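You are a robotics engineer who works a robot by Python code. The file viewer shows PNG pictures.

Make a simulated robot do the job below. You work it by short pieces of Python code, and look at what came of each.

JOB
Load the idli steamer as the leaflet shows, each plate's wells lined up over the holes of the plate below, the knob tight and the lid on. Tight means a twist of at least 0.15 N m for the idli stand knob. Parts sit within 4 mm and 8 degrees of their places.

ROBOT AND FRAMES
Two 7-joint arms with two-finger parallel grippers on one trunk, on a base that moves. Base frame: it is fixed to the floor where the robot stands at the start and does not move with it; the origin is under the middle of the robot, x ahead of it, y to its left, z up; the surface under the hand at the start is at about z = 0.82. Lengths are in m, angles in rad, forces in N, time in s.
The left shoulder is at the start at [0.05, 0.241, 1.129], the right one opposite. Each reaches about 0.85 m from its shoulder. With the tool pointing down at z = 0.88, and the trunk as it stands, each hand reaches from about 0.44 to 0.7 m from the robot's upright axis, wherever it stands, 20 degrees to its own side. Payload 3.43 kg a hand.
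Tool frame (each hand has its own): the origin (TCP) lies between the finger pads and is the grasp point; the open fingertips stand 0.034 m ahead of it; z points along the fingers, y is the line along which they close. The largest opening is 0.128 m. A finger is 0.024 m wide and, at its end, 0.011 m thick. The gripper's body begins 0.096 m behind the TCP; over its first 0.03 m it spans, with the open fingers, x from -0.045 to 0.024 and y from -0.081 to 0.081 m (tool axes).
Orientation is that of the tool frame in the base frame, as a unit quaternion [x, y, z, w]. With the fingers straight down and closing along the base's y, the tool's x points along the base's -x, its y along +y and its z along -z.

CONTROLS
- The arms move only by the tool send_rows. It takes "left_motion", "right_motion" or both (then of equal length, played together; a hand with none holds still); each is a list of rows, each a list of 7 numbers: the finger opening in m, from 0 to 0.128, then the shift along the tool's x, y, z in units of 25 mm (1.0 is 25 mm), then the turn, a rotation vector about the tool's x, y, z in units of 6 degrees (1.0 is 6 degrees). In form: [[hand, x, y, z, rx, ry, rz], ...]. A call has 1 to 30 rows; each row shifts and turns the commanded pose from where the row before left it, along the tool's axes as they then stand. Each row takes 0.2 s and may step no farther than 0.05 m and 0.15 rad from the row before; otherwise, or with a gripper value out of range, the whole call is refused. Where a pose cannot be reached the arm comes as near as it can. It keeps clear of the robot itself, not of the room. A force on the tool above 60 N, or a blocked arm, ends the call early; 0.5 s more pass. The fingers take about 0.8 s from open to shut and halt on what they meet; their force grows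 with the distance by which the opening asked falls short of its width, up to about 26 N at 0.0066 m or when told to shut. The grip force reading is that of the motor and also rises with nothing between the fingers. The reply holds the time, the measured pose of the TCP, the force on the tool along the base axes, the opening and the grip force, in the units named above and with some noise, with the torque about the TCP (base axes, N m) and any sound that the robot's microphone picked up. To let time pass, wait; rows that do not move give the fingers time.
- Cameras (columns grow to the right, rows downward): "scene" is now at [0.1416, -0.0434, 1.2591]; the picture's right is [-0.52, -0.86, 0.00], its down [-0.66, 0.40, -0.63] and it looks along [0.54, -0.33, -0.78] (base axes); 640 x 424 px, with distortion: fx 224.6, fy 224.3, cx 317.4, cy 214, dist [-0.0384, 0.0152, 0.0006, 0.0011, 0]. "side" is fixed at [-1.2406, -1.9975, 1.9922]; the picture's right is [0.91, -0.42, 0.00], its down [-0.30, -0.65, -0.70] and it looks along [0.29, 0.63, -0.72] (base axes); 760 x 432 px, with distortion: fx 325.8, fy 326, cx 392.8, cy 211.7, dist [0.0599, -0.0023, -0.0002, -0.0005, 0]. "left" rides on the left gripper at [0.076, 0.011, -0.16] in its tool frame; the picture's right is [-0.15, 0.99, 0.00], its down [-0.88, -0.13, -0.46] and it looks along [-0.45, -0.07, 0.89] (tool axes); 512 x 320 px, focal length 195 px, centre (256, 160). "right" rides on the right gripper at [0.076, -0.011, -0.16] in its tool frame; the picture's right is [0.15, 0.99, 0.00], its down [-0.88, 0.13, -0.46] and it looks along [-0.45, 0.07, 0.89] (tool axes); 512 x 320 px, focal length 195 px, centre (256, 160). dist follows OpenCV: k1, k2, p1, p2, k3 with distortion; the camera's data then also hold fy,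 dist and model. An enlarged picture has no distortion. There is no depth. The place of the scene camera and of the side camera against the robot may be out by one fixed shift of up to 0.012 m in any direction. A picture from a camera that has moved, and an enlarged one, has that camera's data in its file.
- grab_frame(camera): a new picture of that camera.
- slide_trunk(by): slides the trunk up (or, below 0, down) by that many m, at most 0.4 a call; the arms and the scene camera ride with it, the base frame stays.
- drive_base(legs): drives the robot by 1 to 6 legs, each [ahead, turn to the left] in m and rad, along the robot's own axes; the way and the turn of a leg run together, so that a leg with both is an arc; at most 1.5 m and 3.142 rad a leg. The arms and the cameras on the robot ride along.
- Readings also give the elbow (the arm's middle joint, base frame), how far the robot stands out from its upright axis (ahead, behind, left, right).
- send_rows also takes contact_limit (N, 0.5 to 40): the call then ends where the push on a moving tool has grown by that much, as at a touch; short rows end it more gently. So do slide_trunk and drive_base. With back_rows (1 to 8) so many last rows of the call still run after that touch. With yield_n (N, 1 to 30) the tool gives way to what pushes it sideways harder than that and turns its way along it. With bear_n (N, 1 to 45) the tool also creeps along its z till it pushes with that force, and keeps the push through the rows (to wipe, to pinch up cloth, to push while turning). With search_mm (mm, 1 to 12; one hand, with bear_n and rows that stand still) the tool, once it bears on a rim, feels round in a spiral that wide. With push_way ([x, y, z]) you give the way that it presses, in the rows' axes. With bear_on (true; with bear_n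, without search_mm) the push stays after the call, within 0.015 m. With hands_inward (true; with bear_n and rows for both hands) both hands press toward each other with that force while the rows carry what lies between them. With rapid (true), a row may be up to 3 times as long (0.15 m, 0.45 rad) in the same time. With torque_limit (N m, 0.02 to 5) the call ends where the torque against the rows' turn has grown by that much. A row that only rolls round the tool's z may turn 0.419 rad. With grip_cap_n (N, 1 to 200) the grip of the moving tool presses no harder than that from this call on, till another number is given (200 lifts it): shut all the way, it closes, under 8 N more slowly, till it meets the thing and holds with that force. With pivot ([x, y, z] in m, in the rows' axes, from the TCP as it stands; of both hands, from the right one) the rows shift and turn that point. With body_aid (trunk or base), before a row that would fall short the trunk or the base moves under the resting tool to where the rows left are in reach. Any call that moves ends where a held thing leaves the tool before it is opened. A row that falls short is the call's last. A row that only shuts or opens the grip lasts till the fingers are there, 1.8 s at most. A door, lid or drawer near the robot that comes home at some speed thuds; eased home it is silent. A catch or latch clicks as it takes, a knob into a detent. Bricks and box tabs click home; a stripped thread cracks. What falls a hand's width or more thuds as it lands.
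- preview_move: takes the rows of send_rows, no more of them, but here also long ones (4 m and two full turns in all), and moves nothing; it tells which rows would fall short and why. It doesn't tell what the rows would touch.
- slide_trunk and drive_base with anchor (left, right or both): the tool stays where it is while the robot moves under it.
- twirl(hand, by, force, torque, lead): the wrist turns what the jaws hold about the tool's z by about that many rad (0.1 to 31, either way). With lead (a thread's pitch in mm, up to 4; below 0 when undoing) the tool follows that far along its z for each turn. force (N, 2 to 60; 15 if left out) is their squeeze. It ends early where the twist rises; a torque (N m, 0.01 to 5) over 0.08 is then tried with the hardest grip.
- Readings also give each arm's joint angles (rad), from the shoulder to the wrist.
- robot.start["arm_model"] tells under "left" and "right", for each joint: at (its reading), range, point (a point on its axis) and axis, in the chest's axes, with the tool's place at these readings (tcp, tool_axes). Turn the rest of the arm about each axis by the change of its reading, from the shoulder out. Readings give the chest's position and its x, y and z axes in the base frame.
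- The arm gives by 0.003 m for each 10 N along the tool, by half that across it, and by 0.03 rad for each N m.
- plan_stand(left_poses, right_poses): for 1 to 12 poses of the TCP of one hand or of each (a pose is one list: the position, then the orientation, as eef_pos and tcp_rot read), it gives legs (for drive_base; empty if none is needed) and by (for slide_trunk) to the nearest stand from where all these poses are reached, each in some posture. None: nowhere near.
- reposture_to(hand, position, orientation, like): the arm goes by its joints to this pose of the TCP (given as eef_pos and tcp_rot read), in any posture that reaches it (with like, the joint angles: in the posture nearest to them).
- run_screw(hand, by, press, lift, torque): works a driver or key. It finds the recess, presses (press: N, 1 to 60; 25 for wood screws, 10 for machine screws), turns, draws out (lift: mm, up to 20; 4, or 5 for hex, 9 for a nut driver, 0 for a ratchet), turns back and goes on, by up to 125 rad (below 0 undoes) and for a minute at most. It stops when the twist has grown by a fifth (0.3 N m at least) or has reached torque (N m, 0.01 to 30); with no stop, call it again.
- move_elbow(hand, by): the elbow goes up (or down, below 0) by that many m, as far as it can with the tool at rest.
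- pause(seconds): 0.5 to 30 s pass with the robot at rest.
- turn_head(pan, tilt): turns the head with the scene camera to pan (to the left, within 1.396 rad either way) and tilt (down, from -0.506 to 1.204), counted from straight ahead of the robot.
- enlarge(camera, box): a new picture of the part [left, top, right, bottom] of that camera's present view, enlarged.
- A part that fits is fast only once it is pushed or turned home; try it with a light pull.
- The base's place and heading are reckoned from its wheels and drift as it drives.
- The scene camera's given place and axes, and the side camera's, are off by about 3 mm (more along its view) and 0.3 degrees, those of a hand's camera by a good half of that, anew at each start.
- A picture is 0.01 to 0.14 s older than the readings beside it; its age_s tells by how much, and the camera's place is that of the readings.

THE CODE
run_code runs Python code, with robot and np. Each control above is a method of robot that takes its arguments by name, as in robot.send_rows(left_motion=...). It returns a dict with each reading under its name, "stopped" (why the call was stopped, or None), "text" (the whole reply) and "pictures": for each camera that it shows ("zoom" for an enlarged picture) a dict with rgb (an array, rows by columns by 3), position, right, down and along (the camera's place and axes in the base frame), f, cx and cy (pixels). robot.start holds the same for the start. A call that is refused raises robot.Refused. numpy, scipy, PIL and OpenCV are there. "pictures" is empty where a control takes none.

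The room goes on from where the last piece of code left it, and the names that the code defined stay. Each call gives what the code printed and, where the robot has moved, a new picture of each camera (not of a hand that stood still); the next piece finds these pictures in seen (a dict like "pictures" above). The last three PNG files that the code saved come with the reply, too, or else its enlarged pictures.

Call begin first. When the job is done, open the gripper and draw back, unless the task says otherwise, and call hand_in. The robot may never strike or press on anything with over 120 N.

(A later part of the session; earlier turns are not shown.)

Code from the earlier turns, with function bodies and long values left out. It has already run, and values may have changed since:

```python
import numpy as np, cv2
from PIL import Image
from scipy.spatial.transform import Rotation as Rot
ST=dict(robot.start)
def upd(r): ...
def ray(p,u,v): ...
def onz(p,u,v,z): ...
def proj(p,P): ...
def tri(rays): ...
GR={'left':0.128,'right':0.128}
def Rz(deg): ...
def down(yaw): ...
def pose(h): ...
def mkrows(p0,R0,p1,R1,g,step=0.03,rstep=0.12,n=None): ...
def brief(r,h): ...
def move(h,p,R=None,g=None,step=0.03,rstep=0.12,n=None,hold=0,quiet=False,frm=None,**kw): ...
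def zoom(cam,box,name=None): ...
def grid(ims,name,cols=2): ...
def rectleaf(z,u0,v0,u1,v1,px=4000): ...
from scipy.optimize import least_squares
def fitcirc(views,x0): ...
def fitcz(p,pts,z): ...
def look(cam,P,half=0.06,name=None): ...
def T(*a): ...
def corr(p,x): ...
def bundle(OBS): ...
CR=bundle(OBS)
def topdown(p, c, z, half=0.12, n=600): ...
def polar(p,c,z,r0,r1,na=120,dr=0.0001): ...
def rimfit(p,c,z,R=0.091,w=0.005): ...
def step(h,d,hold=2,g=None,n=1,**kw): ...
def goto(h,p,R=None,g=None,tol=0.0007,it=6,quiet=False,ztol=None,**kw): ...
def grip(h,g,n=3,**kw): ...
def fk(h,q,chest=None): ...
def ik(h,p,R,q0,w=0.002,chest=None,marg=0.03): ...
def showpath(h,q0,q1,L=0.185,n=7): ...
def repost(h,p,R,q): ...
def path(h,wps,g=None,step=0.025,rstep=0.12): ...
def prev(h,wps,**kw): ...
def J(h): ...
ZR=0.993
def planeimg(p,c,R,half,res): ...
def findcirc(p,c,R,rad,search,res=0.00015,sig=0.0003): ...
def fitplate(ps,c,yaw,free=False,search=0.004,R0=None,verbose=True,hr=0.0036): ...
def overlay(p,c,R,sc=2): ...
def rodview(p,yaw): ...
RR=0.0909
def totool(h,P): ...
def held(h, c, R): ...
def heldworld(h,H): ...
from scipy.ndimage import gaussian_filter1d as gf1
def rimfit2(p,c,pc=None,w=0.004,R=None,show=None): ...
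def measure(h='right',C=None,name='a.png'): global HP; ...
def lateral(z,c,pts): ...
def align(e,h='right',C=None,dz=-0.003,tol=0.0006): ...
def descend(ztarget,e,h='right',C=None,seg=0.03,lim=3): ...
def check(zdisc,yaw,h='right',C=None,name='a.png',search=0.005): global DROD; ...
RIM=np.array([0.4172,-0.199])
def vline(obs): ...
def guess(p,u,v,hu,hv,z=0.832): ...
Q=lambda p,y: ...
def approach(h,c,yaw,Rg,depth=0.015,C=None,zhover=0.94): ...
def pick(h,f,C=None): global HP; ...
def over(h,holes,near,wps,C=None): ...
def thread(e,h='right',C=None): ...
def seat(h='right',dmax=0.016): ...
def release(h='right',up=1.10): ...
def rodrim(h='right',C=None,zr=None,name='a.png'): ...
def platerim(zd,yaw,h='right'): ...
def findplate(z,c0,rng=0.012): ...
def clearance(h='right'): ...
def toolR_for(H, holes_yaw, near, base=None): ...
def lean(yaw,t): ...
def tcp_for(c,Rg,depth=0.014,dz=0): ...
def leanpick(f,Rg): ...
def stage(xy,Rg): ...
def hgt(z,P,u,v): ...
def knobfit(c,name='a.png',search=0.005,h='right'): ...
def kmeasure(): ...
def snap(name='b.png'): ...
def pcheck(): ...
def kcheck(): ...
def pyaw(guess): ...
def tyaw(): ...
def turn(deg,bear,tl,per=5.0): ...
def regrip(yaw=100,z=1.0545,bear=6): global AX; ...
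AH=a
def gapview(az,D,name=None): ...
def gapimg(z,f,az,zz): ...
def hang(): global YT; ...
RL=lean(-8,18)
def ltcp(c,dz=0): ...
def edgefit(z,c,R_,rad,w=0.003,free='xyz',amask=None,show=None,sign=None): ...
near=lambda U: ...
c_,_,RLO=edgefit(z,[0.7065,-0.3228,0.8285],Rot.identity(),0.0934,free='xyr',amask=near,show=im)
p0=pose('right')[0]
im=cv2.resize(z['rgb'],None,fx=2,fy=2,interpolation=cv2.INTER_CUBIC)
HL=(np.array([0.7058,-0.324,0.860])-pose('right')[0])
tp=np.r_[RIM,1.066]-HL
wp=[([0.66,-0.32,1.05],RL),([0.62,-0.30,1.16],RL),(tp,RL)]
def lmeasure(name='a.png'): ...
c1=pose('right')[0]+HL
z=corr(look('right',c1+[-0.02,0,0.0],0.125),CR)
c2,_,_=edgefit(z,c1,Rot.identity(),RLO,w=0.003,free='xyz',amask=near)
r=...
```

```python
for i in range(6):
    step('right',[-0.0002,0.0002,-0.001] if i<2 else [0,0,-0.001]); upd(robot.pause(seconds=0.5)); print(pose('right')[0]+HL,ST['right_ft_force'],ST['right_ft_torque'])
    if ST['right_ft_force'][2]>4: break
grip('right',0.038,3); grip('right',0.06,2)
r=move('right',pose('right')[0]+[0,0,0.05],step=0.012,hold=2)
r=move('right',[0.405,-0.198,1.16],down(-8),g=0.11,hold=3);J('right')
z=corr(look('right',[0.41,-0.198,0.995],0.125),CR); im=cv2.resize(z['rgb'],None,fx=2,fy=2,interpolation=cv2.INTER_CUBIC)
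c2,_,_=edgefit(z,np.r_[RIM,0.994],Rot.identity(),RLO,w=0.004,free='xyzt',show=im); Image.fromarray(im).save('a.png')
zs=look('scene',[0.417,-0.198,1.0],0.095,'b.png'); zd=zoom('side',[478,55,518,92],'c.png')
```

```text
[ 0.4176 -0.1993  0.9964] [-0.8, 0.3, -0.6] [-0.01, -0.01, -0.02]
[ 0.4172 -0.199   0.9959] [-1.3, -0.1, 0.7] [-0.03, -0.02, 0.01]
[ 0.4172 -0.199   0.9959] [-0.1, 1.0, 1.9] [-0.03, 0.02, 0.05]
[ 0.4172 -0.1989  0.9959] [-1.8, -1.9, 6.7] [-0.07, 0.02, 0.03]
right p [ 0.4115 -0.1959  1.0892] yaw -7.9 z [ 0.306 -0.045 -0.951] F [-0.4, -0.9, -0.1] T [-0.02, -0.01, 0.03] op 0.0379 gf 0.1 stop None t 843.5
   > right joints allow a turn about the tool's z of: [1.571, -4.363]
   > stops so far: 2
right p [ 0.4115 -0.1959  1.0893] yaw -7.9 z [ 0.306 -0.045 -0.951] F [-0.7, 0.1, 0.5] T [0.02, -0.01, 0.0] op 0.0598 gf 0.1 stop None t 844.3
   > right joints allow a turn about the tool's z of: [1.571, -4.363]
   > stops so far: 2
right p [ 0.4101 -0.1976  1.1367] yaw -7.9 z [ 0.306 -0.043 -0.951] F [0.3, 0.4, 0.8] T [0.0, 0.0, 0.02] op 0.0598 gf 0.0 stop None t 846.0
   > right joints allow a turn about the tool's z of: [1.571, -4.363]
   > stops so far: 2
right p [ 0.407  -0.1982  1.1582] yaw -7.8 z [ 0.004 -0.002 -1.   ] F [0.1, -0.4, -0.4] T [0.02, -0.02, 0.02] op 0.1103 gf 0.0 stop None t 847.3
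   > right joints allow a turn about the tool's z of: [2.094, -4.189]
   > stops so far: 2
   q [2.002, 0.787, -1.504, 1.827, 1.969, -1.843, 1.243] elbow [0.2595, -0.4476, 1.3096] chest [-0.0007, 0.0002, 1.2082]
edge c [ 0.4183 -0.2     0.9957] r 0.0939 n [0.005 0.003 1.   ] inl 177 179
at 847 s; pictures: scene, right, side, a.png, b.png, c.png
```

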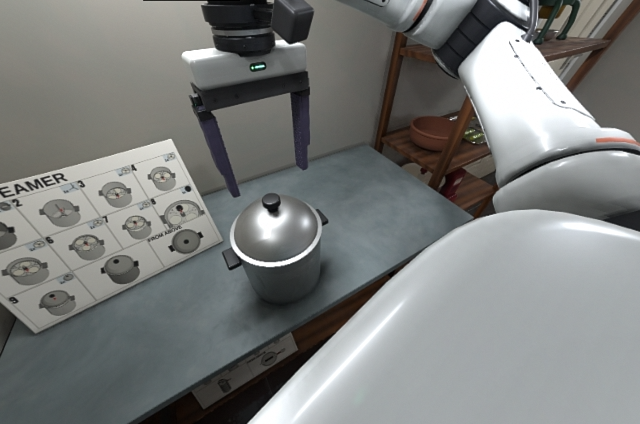

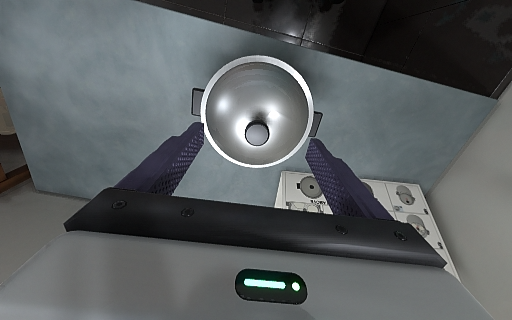

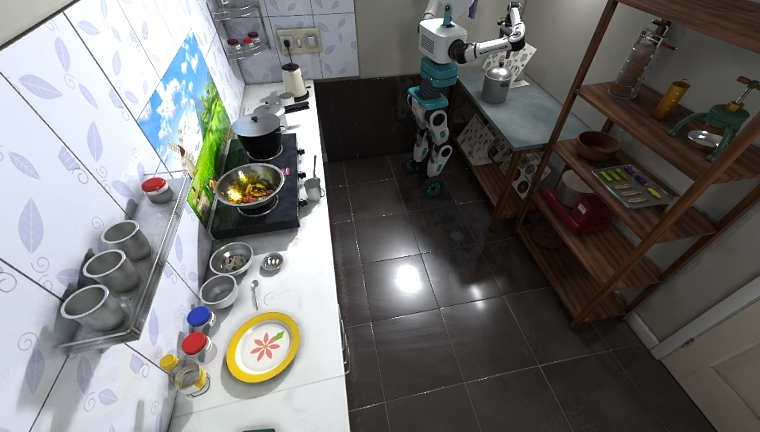

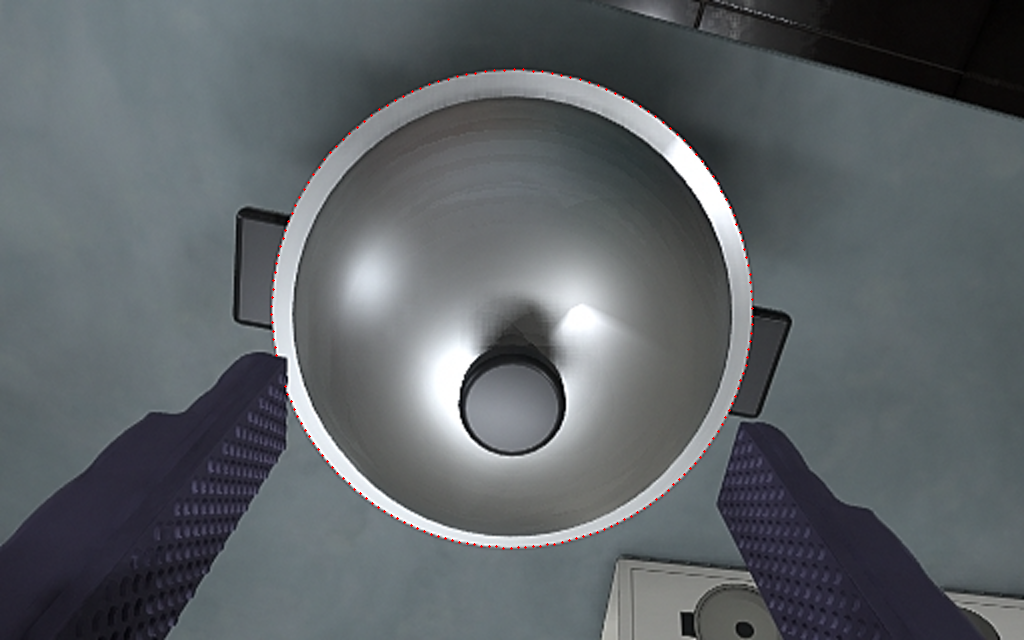

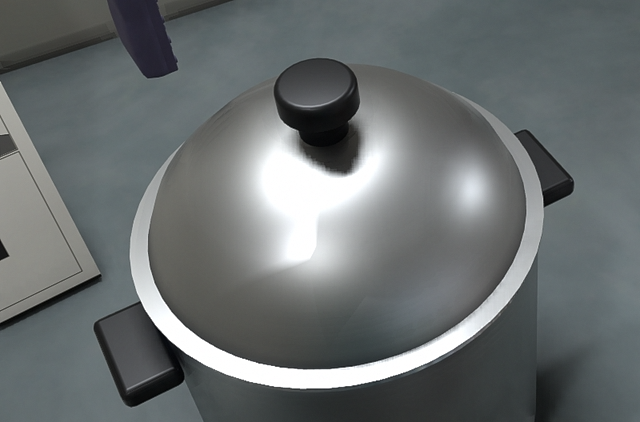

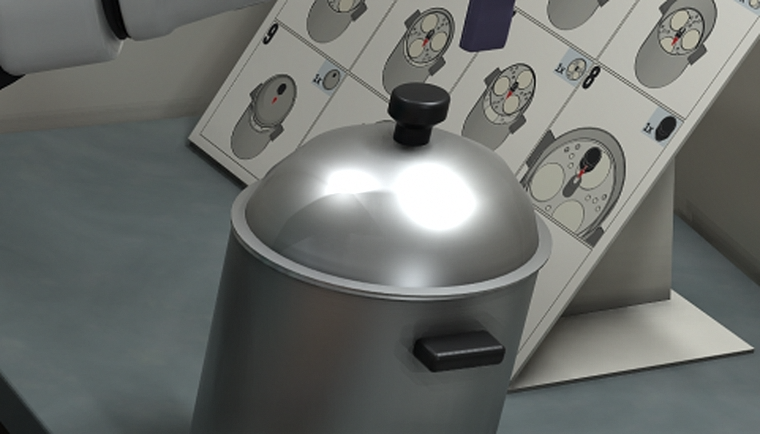

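```python
r=move('right',[RIM[0],RIM[1],1.14],down(40),g=0.06,hold=1,rstep=0.14)
r=goto('right',[RIM[0]-0.0003,RIM[1]+0.0004,1.093],down(40),step=0.008,contact_limit=4,tol=0.0006,ztol=0.0015)
grip('right',0.043,2); grip('right',0.0,4)
z0=pose('right')[0]
r=upd(robot.send_rows(right_motion=[[0.0,0,0,0,0,0,0]]*6,bear_n=8)); brief(r,'right')
r=upd(robot.send_rows(right_motion=[[0.0,0,0,0,0,0,0]]*8,bear_n=20)); brief(r,'right'); print('sank mm',(z0-pose('right')[0])*1000)
r=upd(robot.send_rows(right_motion=[[0.0,0,0,0,0,0,0]]*5,bear_n=2)); brief(r,'right')
grip('right',0.039,3); grip('right',0.06,2)
r=move('right',pose('right')[0]+[0,0,0.05],step=0.012,hold=1)
r=move('right',[0.415,-0.198,1.17],down(-10),g=0.128,hold=3,rstep=0.14);J('right')
z=corr(look('right',[0.41,-0.198,0.995],0.125),CR)
c2,_,_=edgefit(z,np.r_[RIM,0.995],Rot.identity(),RLO,w=0.004,free='xyzt')
grid([topdown(z,c2,0.965,0.14,700),topdown(AH,rimfit2(AH,RIM)[0],0.965,0.14,700)],'a.png')
zs=look('scene',[0.417,-0.198,1.0],0.095,'b.png'); zd=zoom('side',[478,55,518,92],'c.png')
```

```text
right p [ 0.4163 -0.1996  1.1415] yaw 39.9 z [-0.003  0.001 -1.   ] F [0.8, -0.4, 0.3] T [-0.01, -0.03, -0.03] op 0.0597 gf 0.0 stop None t 848.9
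   > right joints allow a turn about the tool's z of: [2.967, -3.316]
   > stops so far: 2
right p [ 0.4167 -0.1991  1.0935] yaw 40.1 z [ 0.002  0.001 -1.   ] F [1.1, 0.0, -0.2] T [-0.01, 0.03, -0.01] op 0.0597 gf 0.1 stop None t 851.4
   > right joints allow a turn about the tool's z of: [2.618, -3.316]
   > stops so far: 2
   elbow [0.2674, -0.4551, 1.2783] err [-0.2 -0.5  0.5]
right p [ 0.4167 -0.1991  1.0935] yaw 40.1 z [ 0.  0. -1.] F [0.7, 0.3, 0.8] T [-0.02, 0.03, -0.01] op 0.0428 gf 0.0 stop None t 852.4
   > right joints allow a turn about the tool's z of: [2.618, -3.316]
   > stops so far: 2
right p [ 0.4162 -0.1988  1.0936] yaw 40.1 z [ 0.  0. -1.] F [-1.4, 0.4, -0.4] T [0.02, 0.03, 0.04] op 0.0328 gf 25.8 stop None t 853.8
   > right joints allow a turn about the tool's z of: [2.618, -3.316]
   > stops so far: 2
right p [ 0.4171 -0.2001  1.0934] yaw 40.2 z [-0.001  0.002 -1.   ] F [-1.9, -0.9, 8.4] T [-0.02, 0.01, 0.02] op 0.0328 gf 25.9 stop None t 855.2
   > right joints allow a turn about the tool's z of: [2.618, -3.316]
   > stops so far: 2
right p [ 0.4169 -0.2001  1.0933] yaw 40.1 z [ 0.008  0.001 -1.   ] F [-1.1, -2.5, 20.2] T [-0.05, 0.03, -0.01] op 0.0328 gf 26.3 stop None t 857.0
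   > right joints allow a turn about the tool's z of: [2.618, -3.316]
   > stops so far: 2
sank mm [-0.7  1.3  0.3]
right p [ 0.4171 -0.2     1.0933] yaw 40.1 z [ 0.005 -0.002 -1.   ] F [-0.8, 0.6, 1.3] T [-0.04, -0.11, -0.06] op 0.0328 gf 25.9 stop None t 858.2
   > right joints allow a turn about the tool's z of: [2.618, -3.316]
   > stops so far: 2
right p [ 0.4165 -0.1994  1.0915] yaw 40.1 z [-0.004  0.005 -1.   ] F [0.4, 0.1, 0.2] T [-0.02, 0.02, -0.02] op 0.0386 gf 0.0 stop None t 859.6
   > right joints allow a turn about the tool's z of: [2.618, -3.316]
   > stops so far: 2
right p [ 0.4165 -0.1994  1.0917] yaw 40.1 z [-0.004  0.005 -1.   ] F [0.4, 0.2, -0.2] T [0.0, -0.01, 0.0] op 0.0598 gf 0.0 stop None t 860.6
   > right joints allow a turn about the tool's z of: [2.618, -3.316]
   > stops so far: 2
right p [ 0.4169 -0.1992  1.142 ] yaw 40.1 z [-0.004  0.005 -1.   ] F [-0.1, 0.1, 0.0] T [-0.02, -0.03, -0.02] op 0.0598 gf 0.0 stop None t 862.0
   > right joints allow a turn about the tool's z of: [2.967, -3.316]
   > stops so far: 2
right p [ 0.4148 -0.1979  1.1699] yaw -10.3 z [ 0.004 -0.004 -1.   ] F [0.3, -0.6, 1.0] T [-0.01, 0.04, -0.02] op 0.1279 gf 0.1 stop None t 864.0
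   > right joints allow a turn about the tool's z of: [2.094, -4.189]
   > stops so far: 2
   q [2.044, 0.763, -1.543, 1.775, 1.983, -1.843, 1.253] elbow [0.262, -0.4402, 1.3187] chest [-0.0002, -0.0005, 1.2089]
edge c [ 0.4179 -0.1989  0.9962] r 0.0939 n [0.006 0.005 1.   ] inl 180 180
at 864 s; pictures: scene, right, side, a.png, b.png, c.png
```

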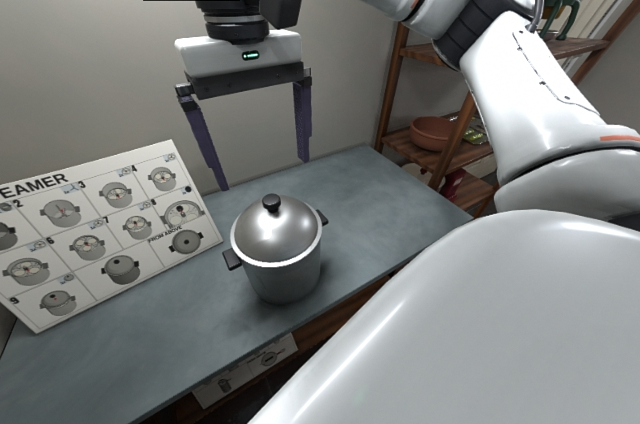

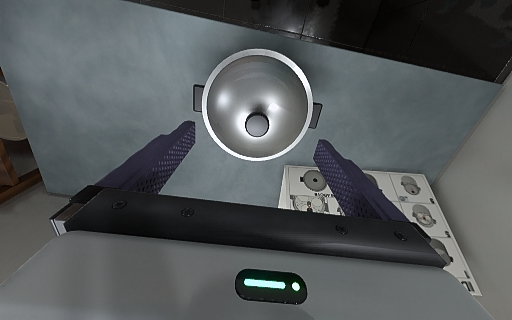

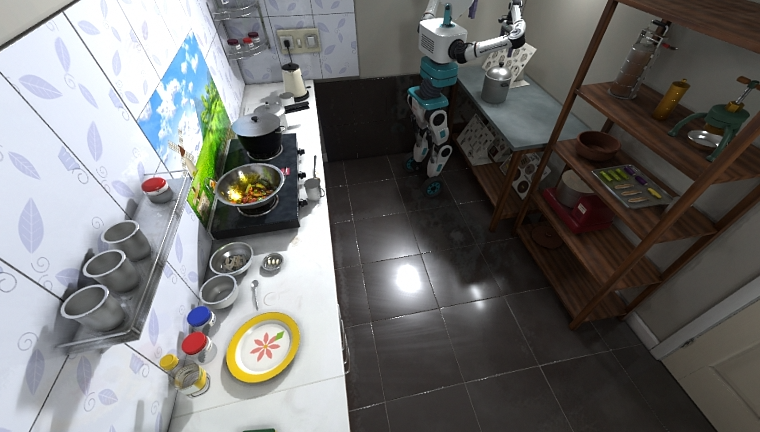

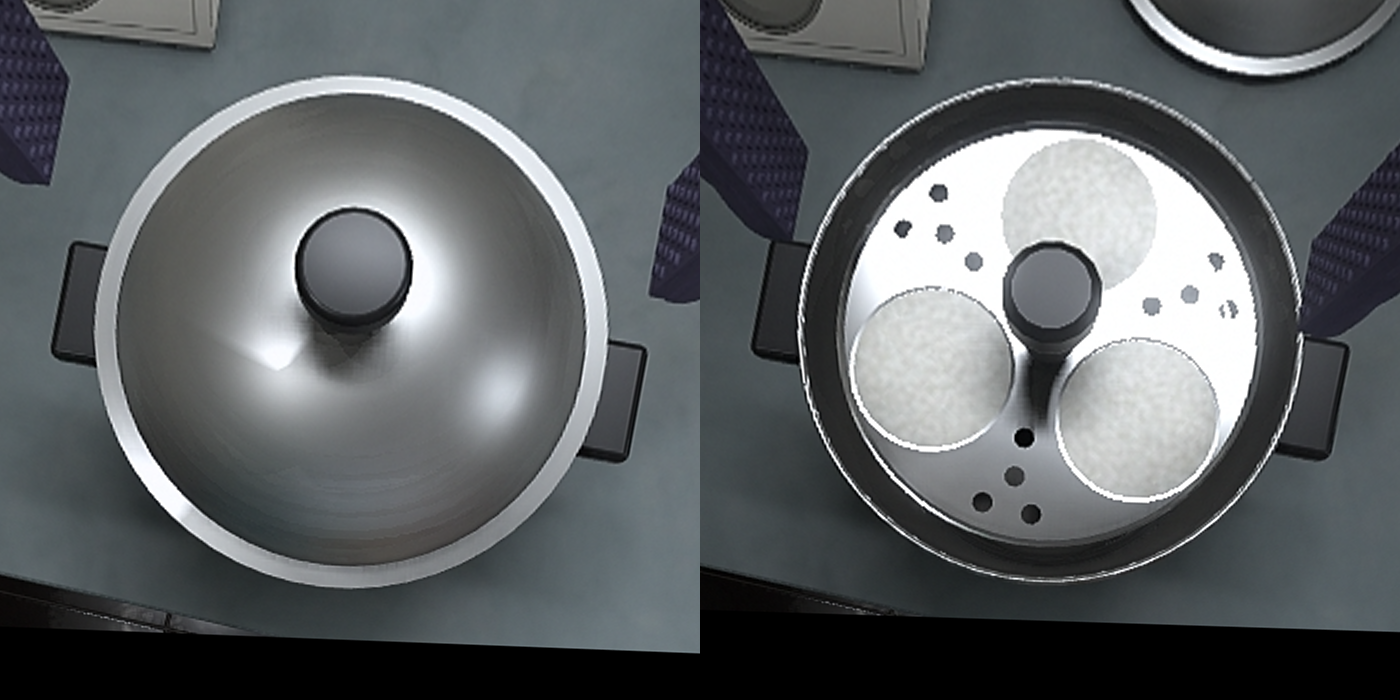

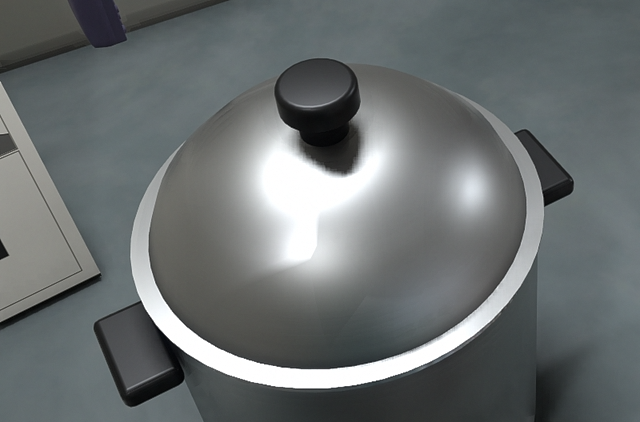

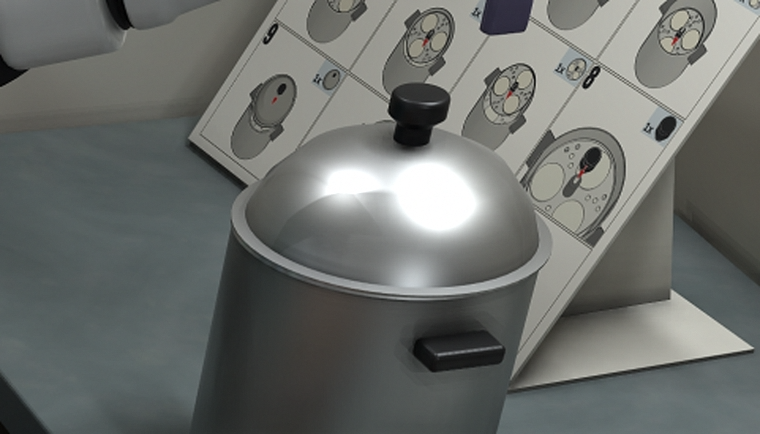

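```python
r=move('right',[0.43,-0.38,1.17],down(-5),g=0.128,step=0.02,hold=2);J('right')
GR['left']=0.128; r=upd(robot.send_rows(left_motion=[[0.128,0,0,0,0,0,0]]*4)); brief(r,'left')
r=upd(robot.pause(seconds=2))
zoom('side',[450,20,600,160],'a.png'); look('scene',[0.417,-0.198,0.95],0.16,'b.png');
```

```text
right p [ 0.4293 -0.3796  1.1675] yaw -4.9 z [-0.006  0.    -1.   ] F [-0.2, 1.1, 1.1] T [0.02, -0.01, -0.01] op 0.1279 gf 0.0 stop None t 866.7
   > right joints allow a turn about the tool's z of: [2.269, -3.665]
   > stops so far: 2
   q [2.115, 1.107, -1.665, 1.625, 1.848, -1.951, 0.646] elbow [0.1819, -0.5091, 1.2886] chest [0.0003, 0.0004, 1.208]
left p [0.3387 0.1201 1.3084] yaw -0.2 z [ 0.     0.002 -1.   ] F [-1.2, 0.2, 0.1] T [0.01, -0.02, 0.0] op 0.1277 gf 0.1 stop None t 868.5
   > left joints allow a turn about the tool's z of: [4.189, -2.269]
   > stops so far: 2
at 871 s; pictures: scene, right, left, side, a.png, b.png
```

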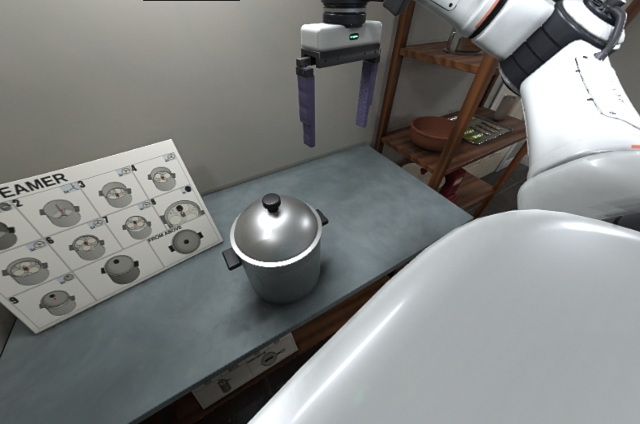

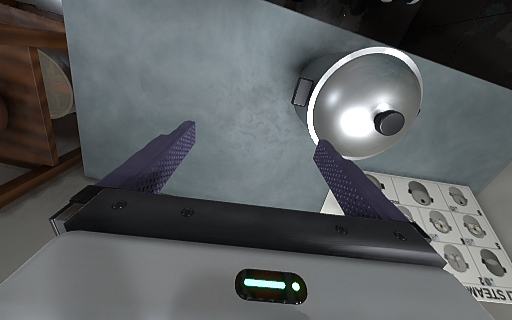

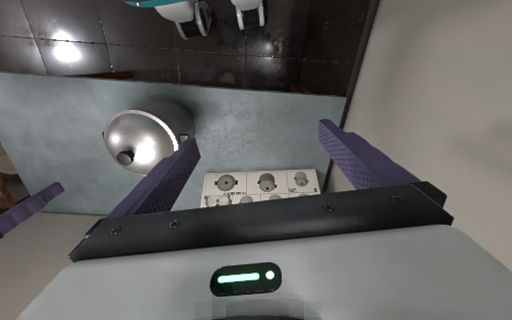

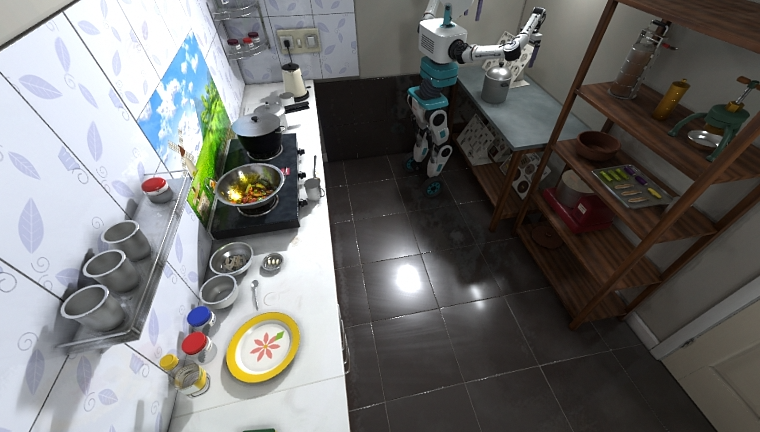

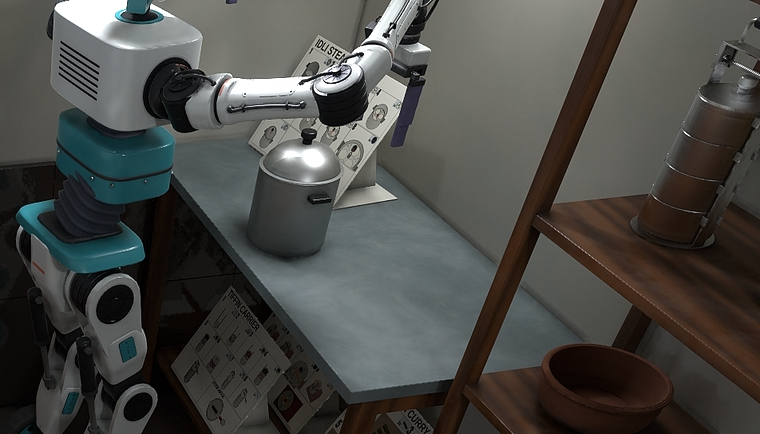

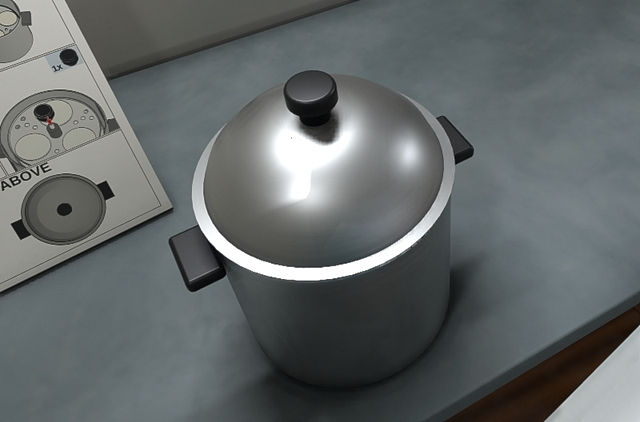

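Request:
hand_in()

```text
Handed in.
```

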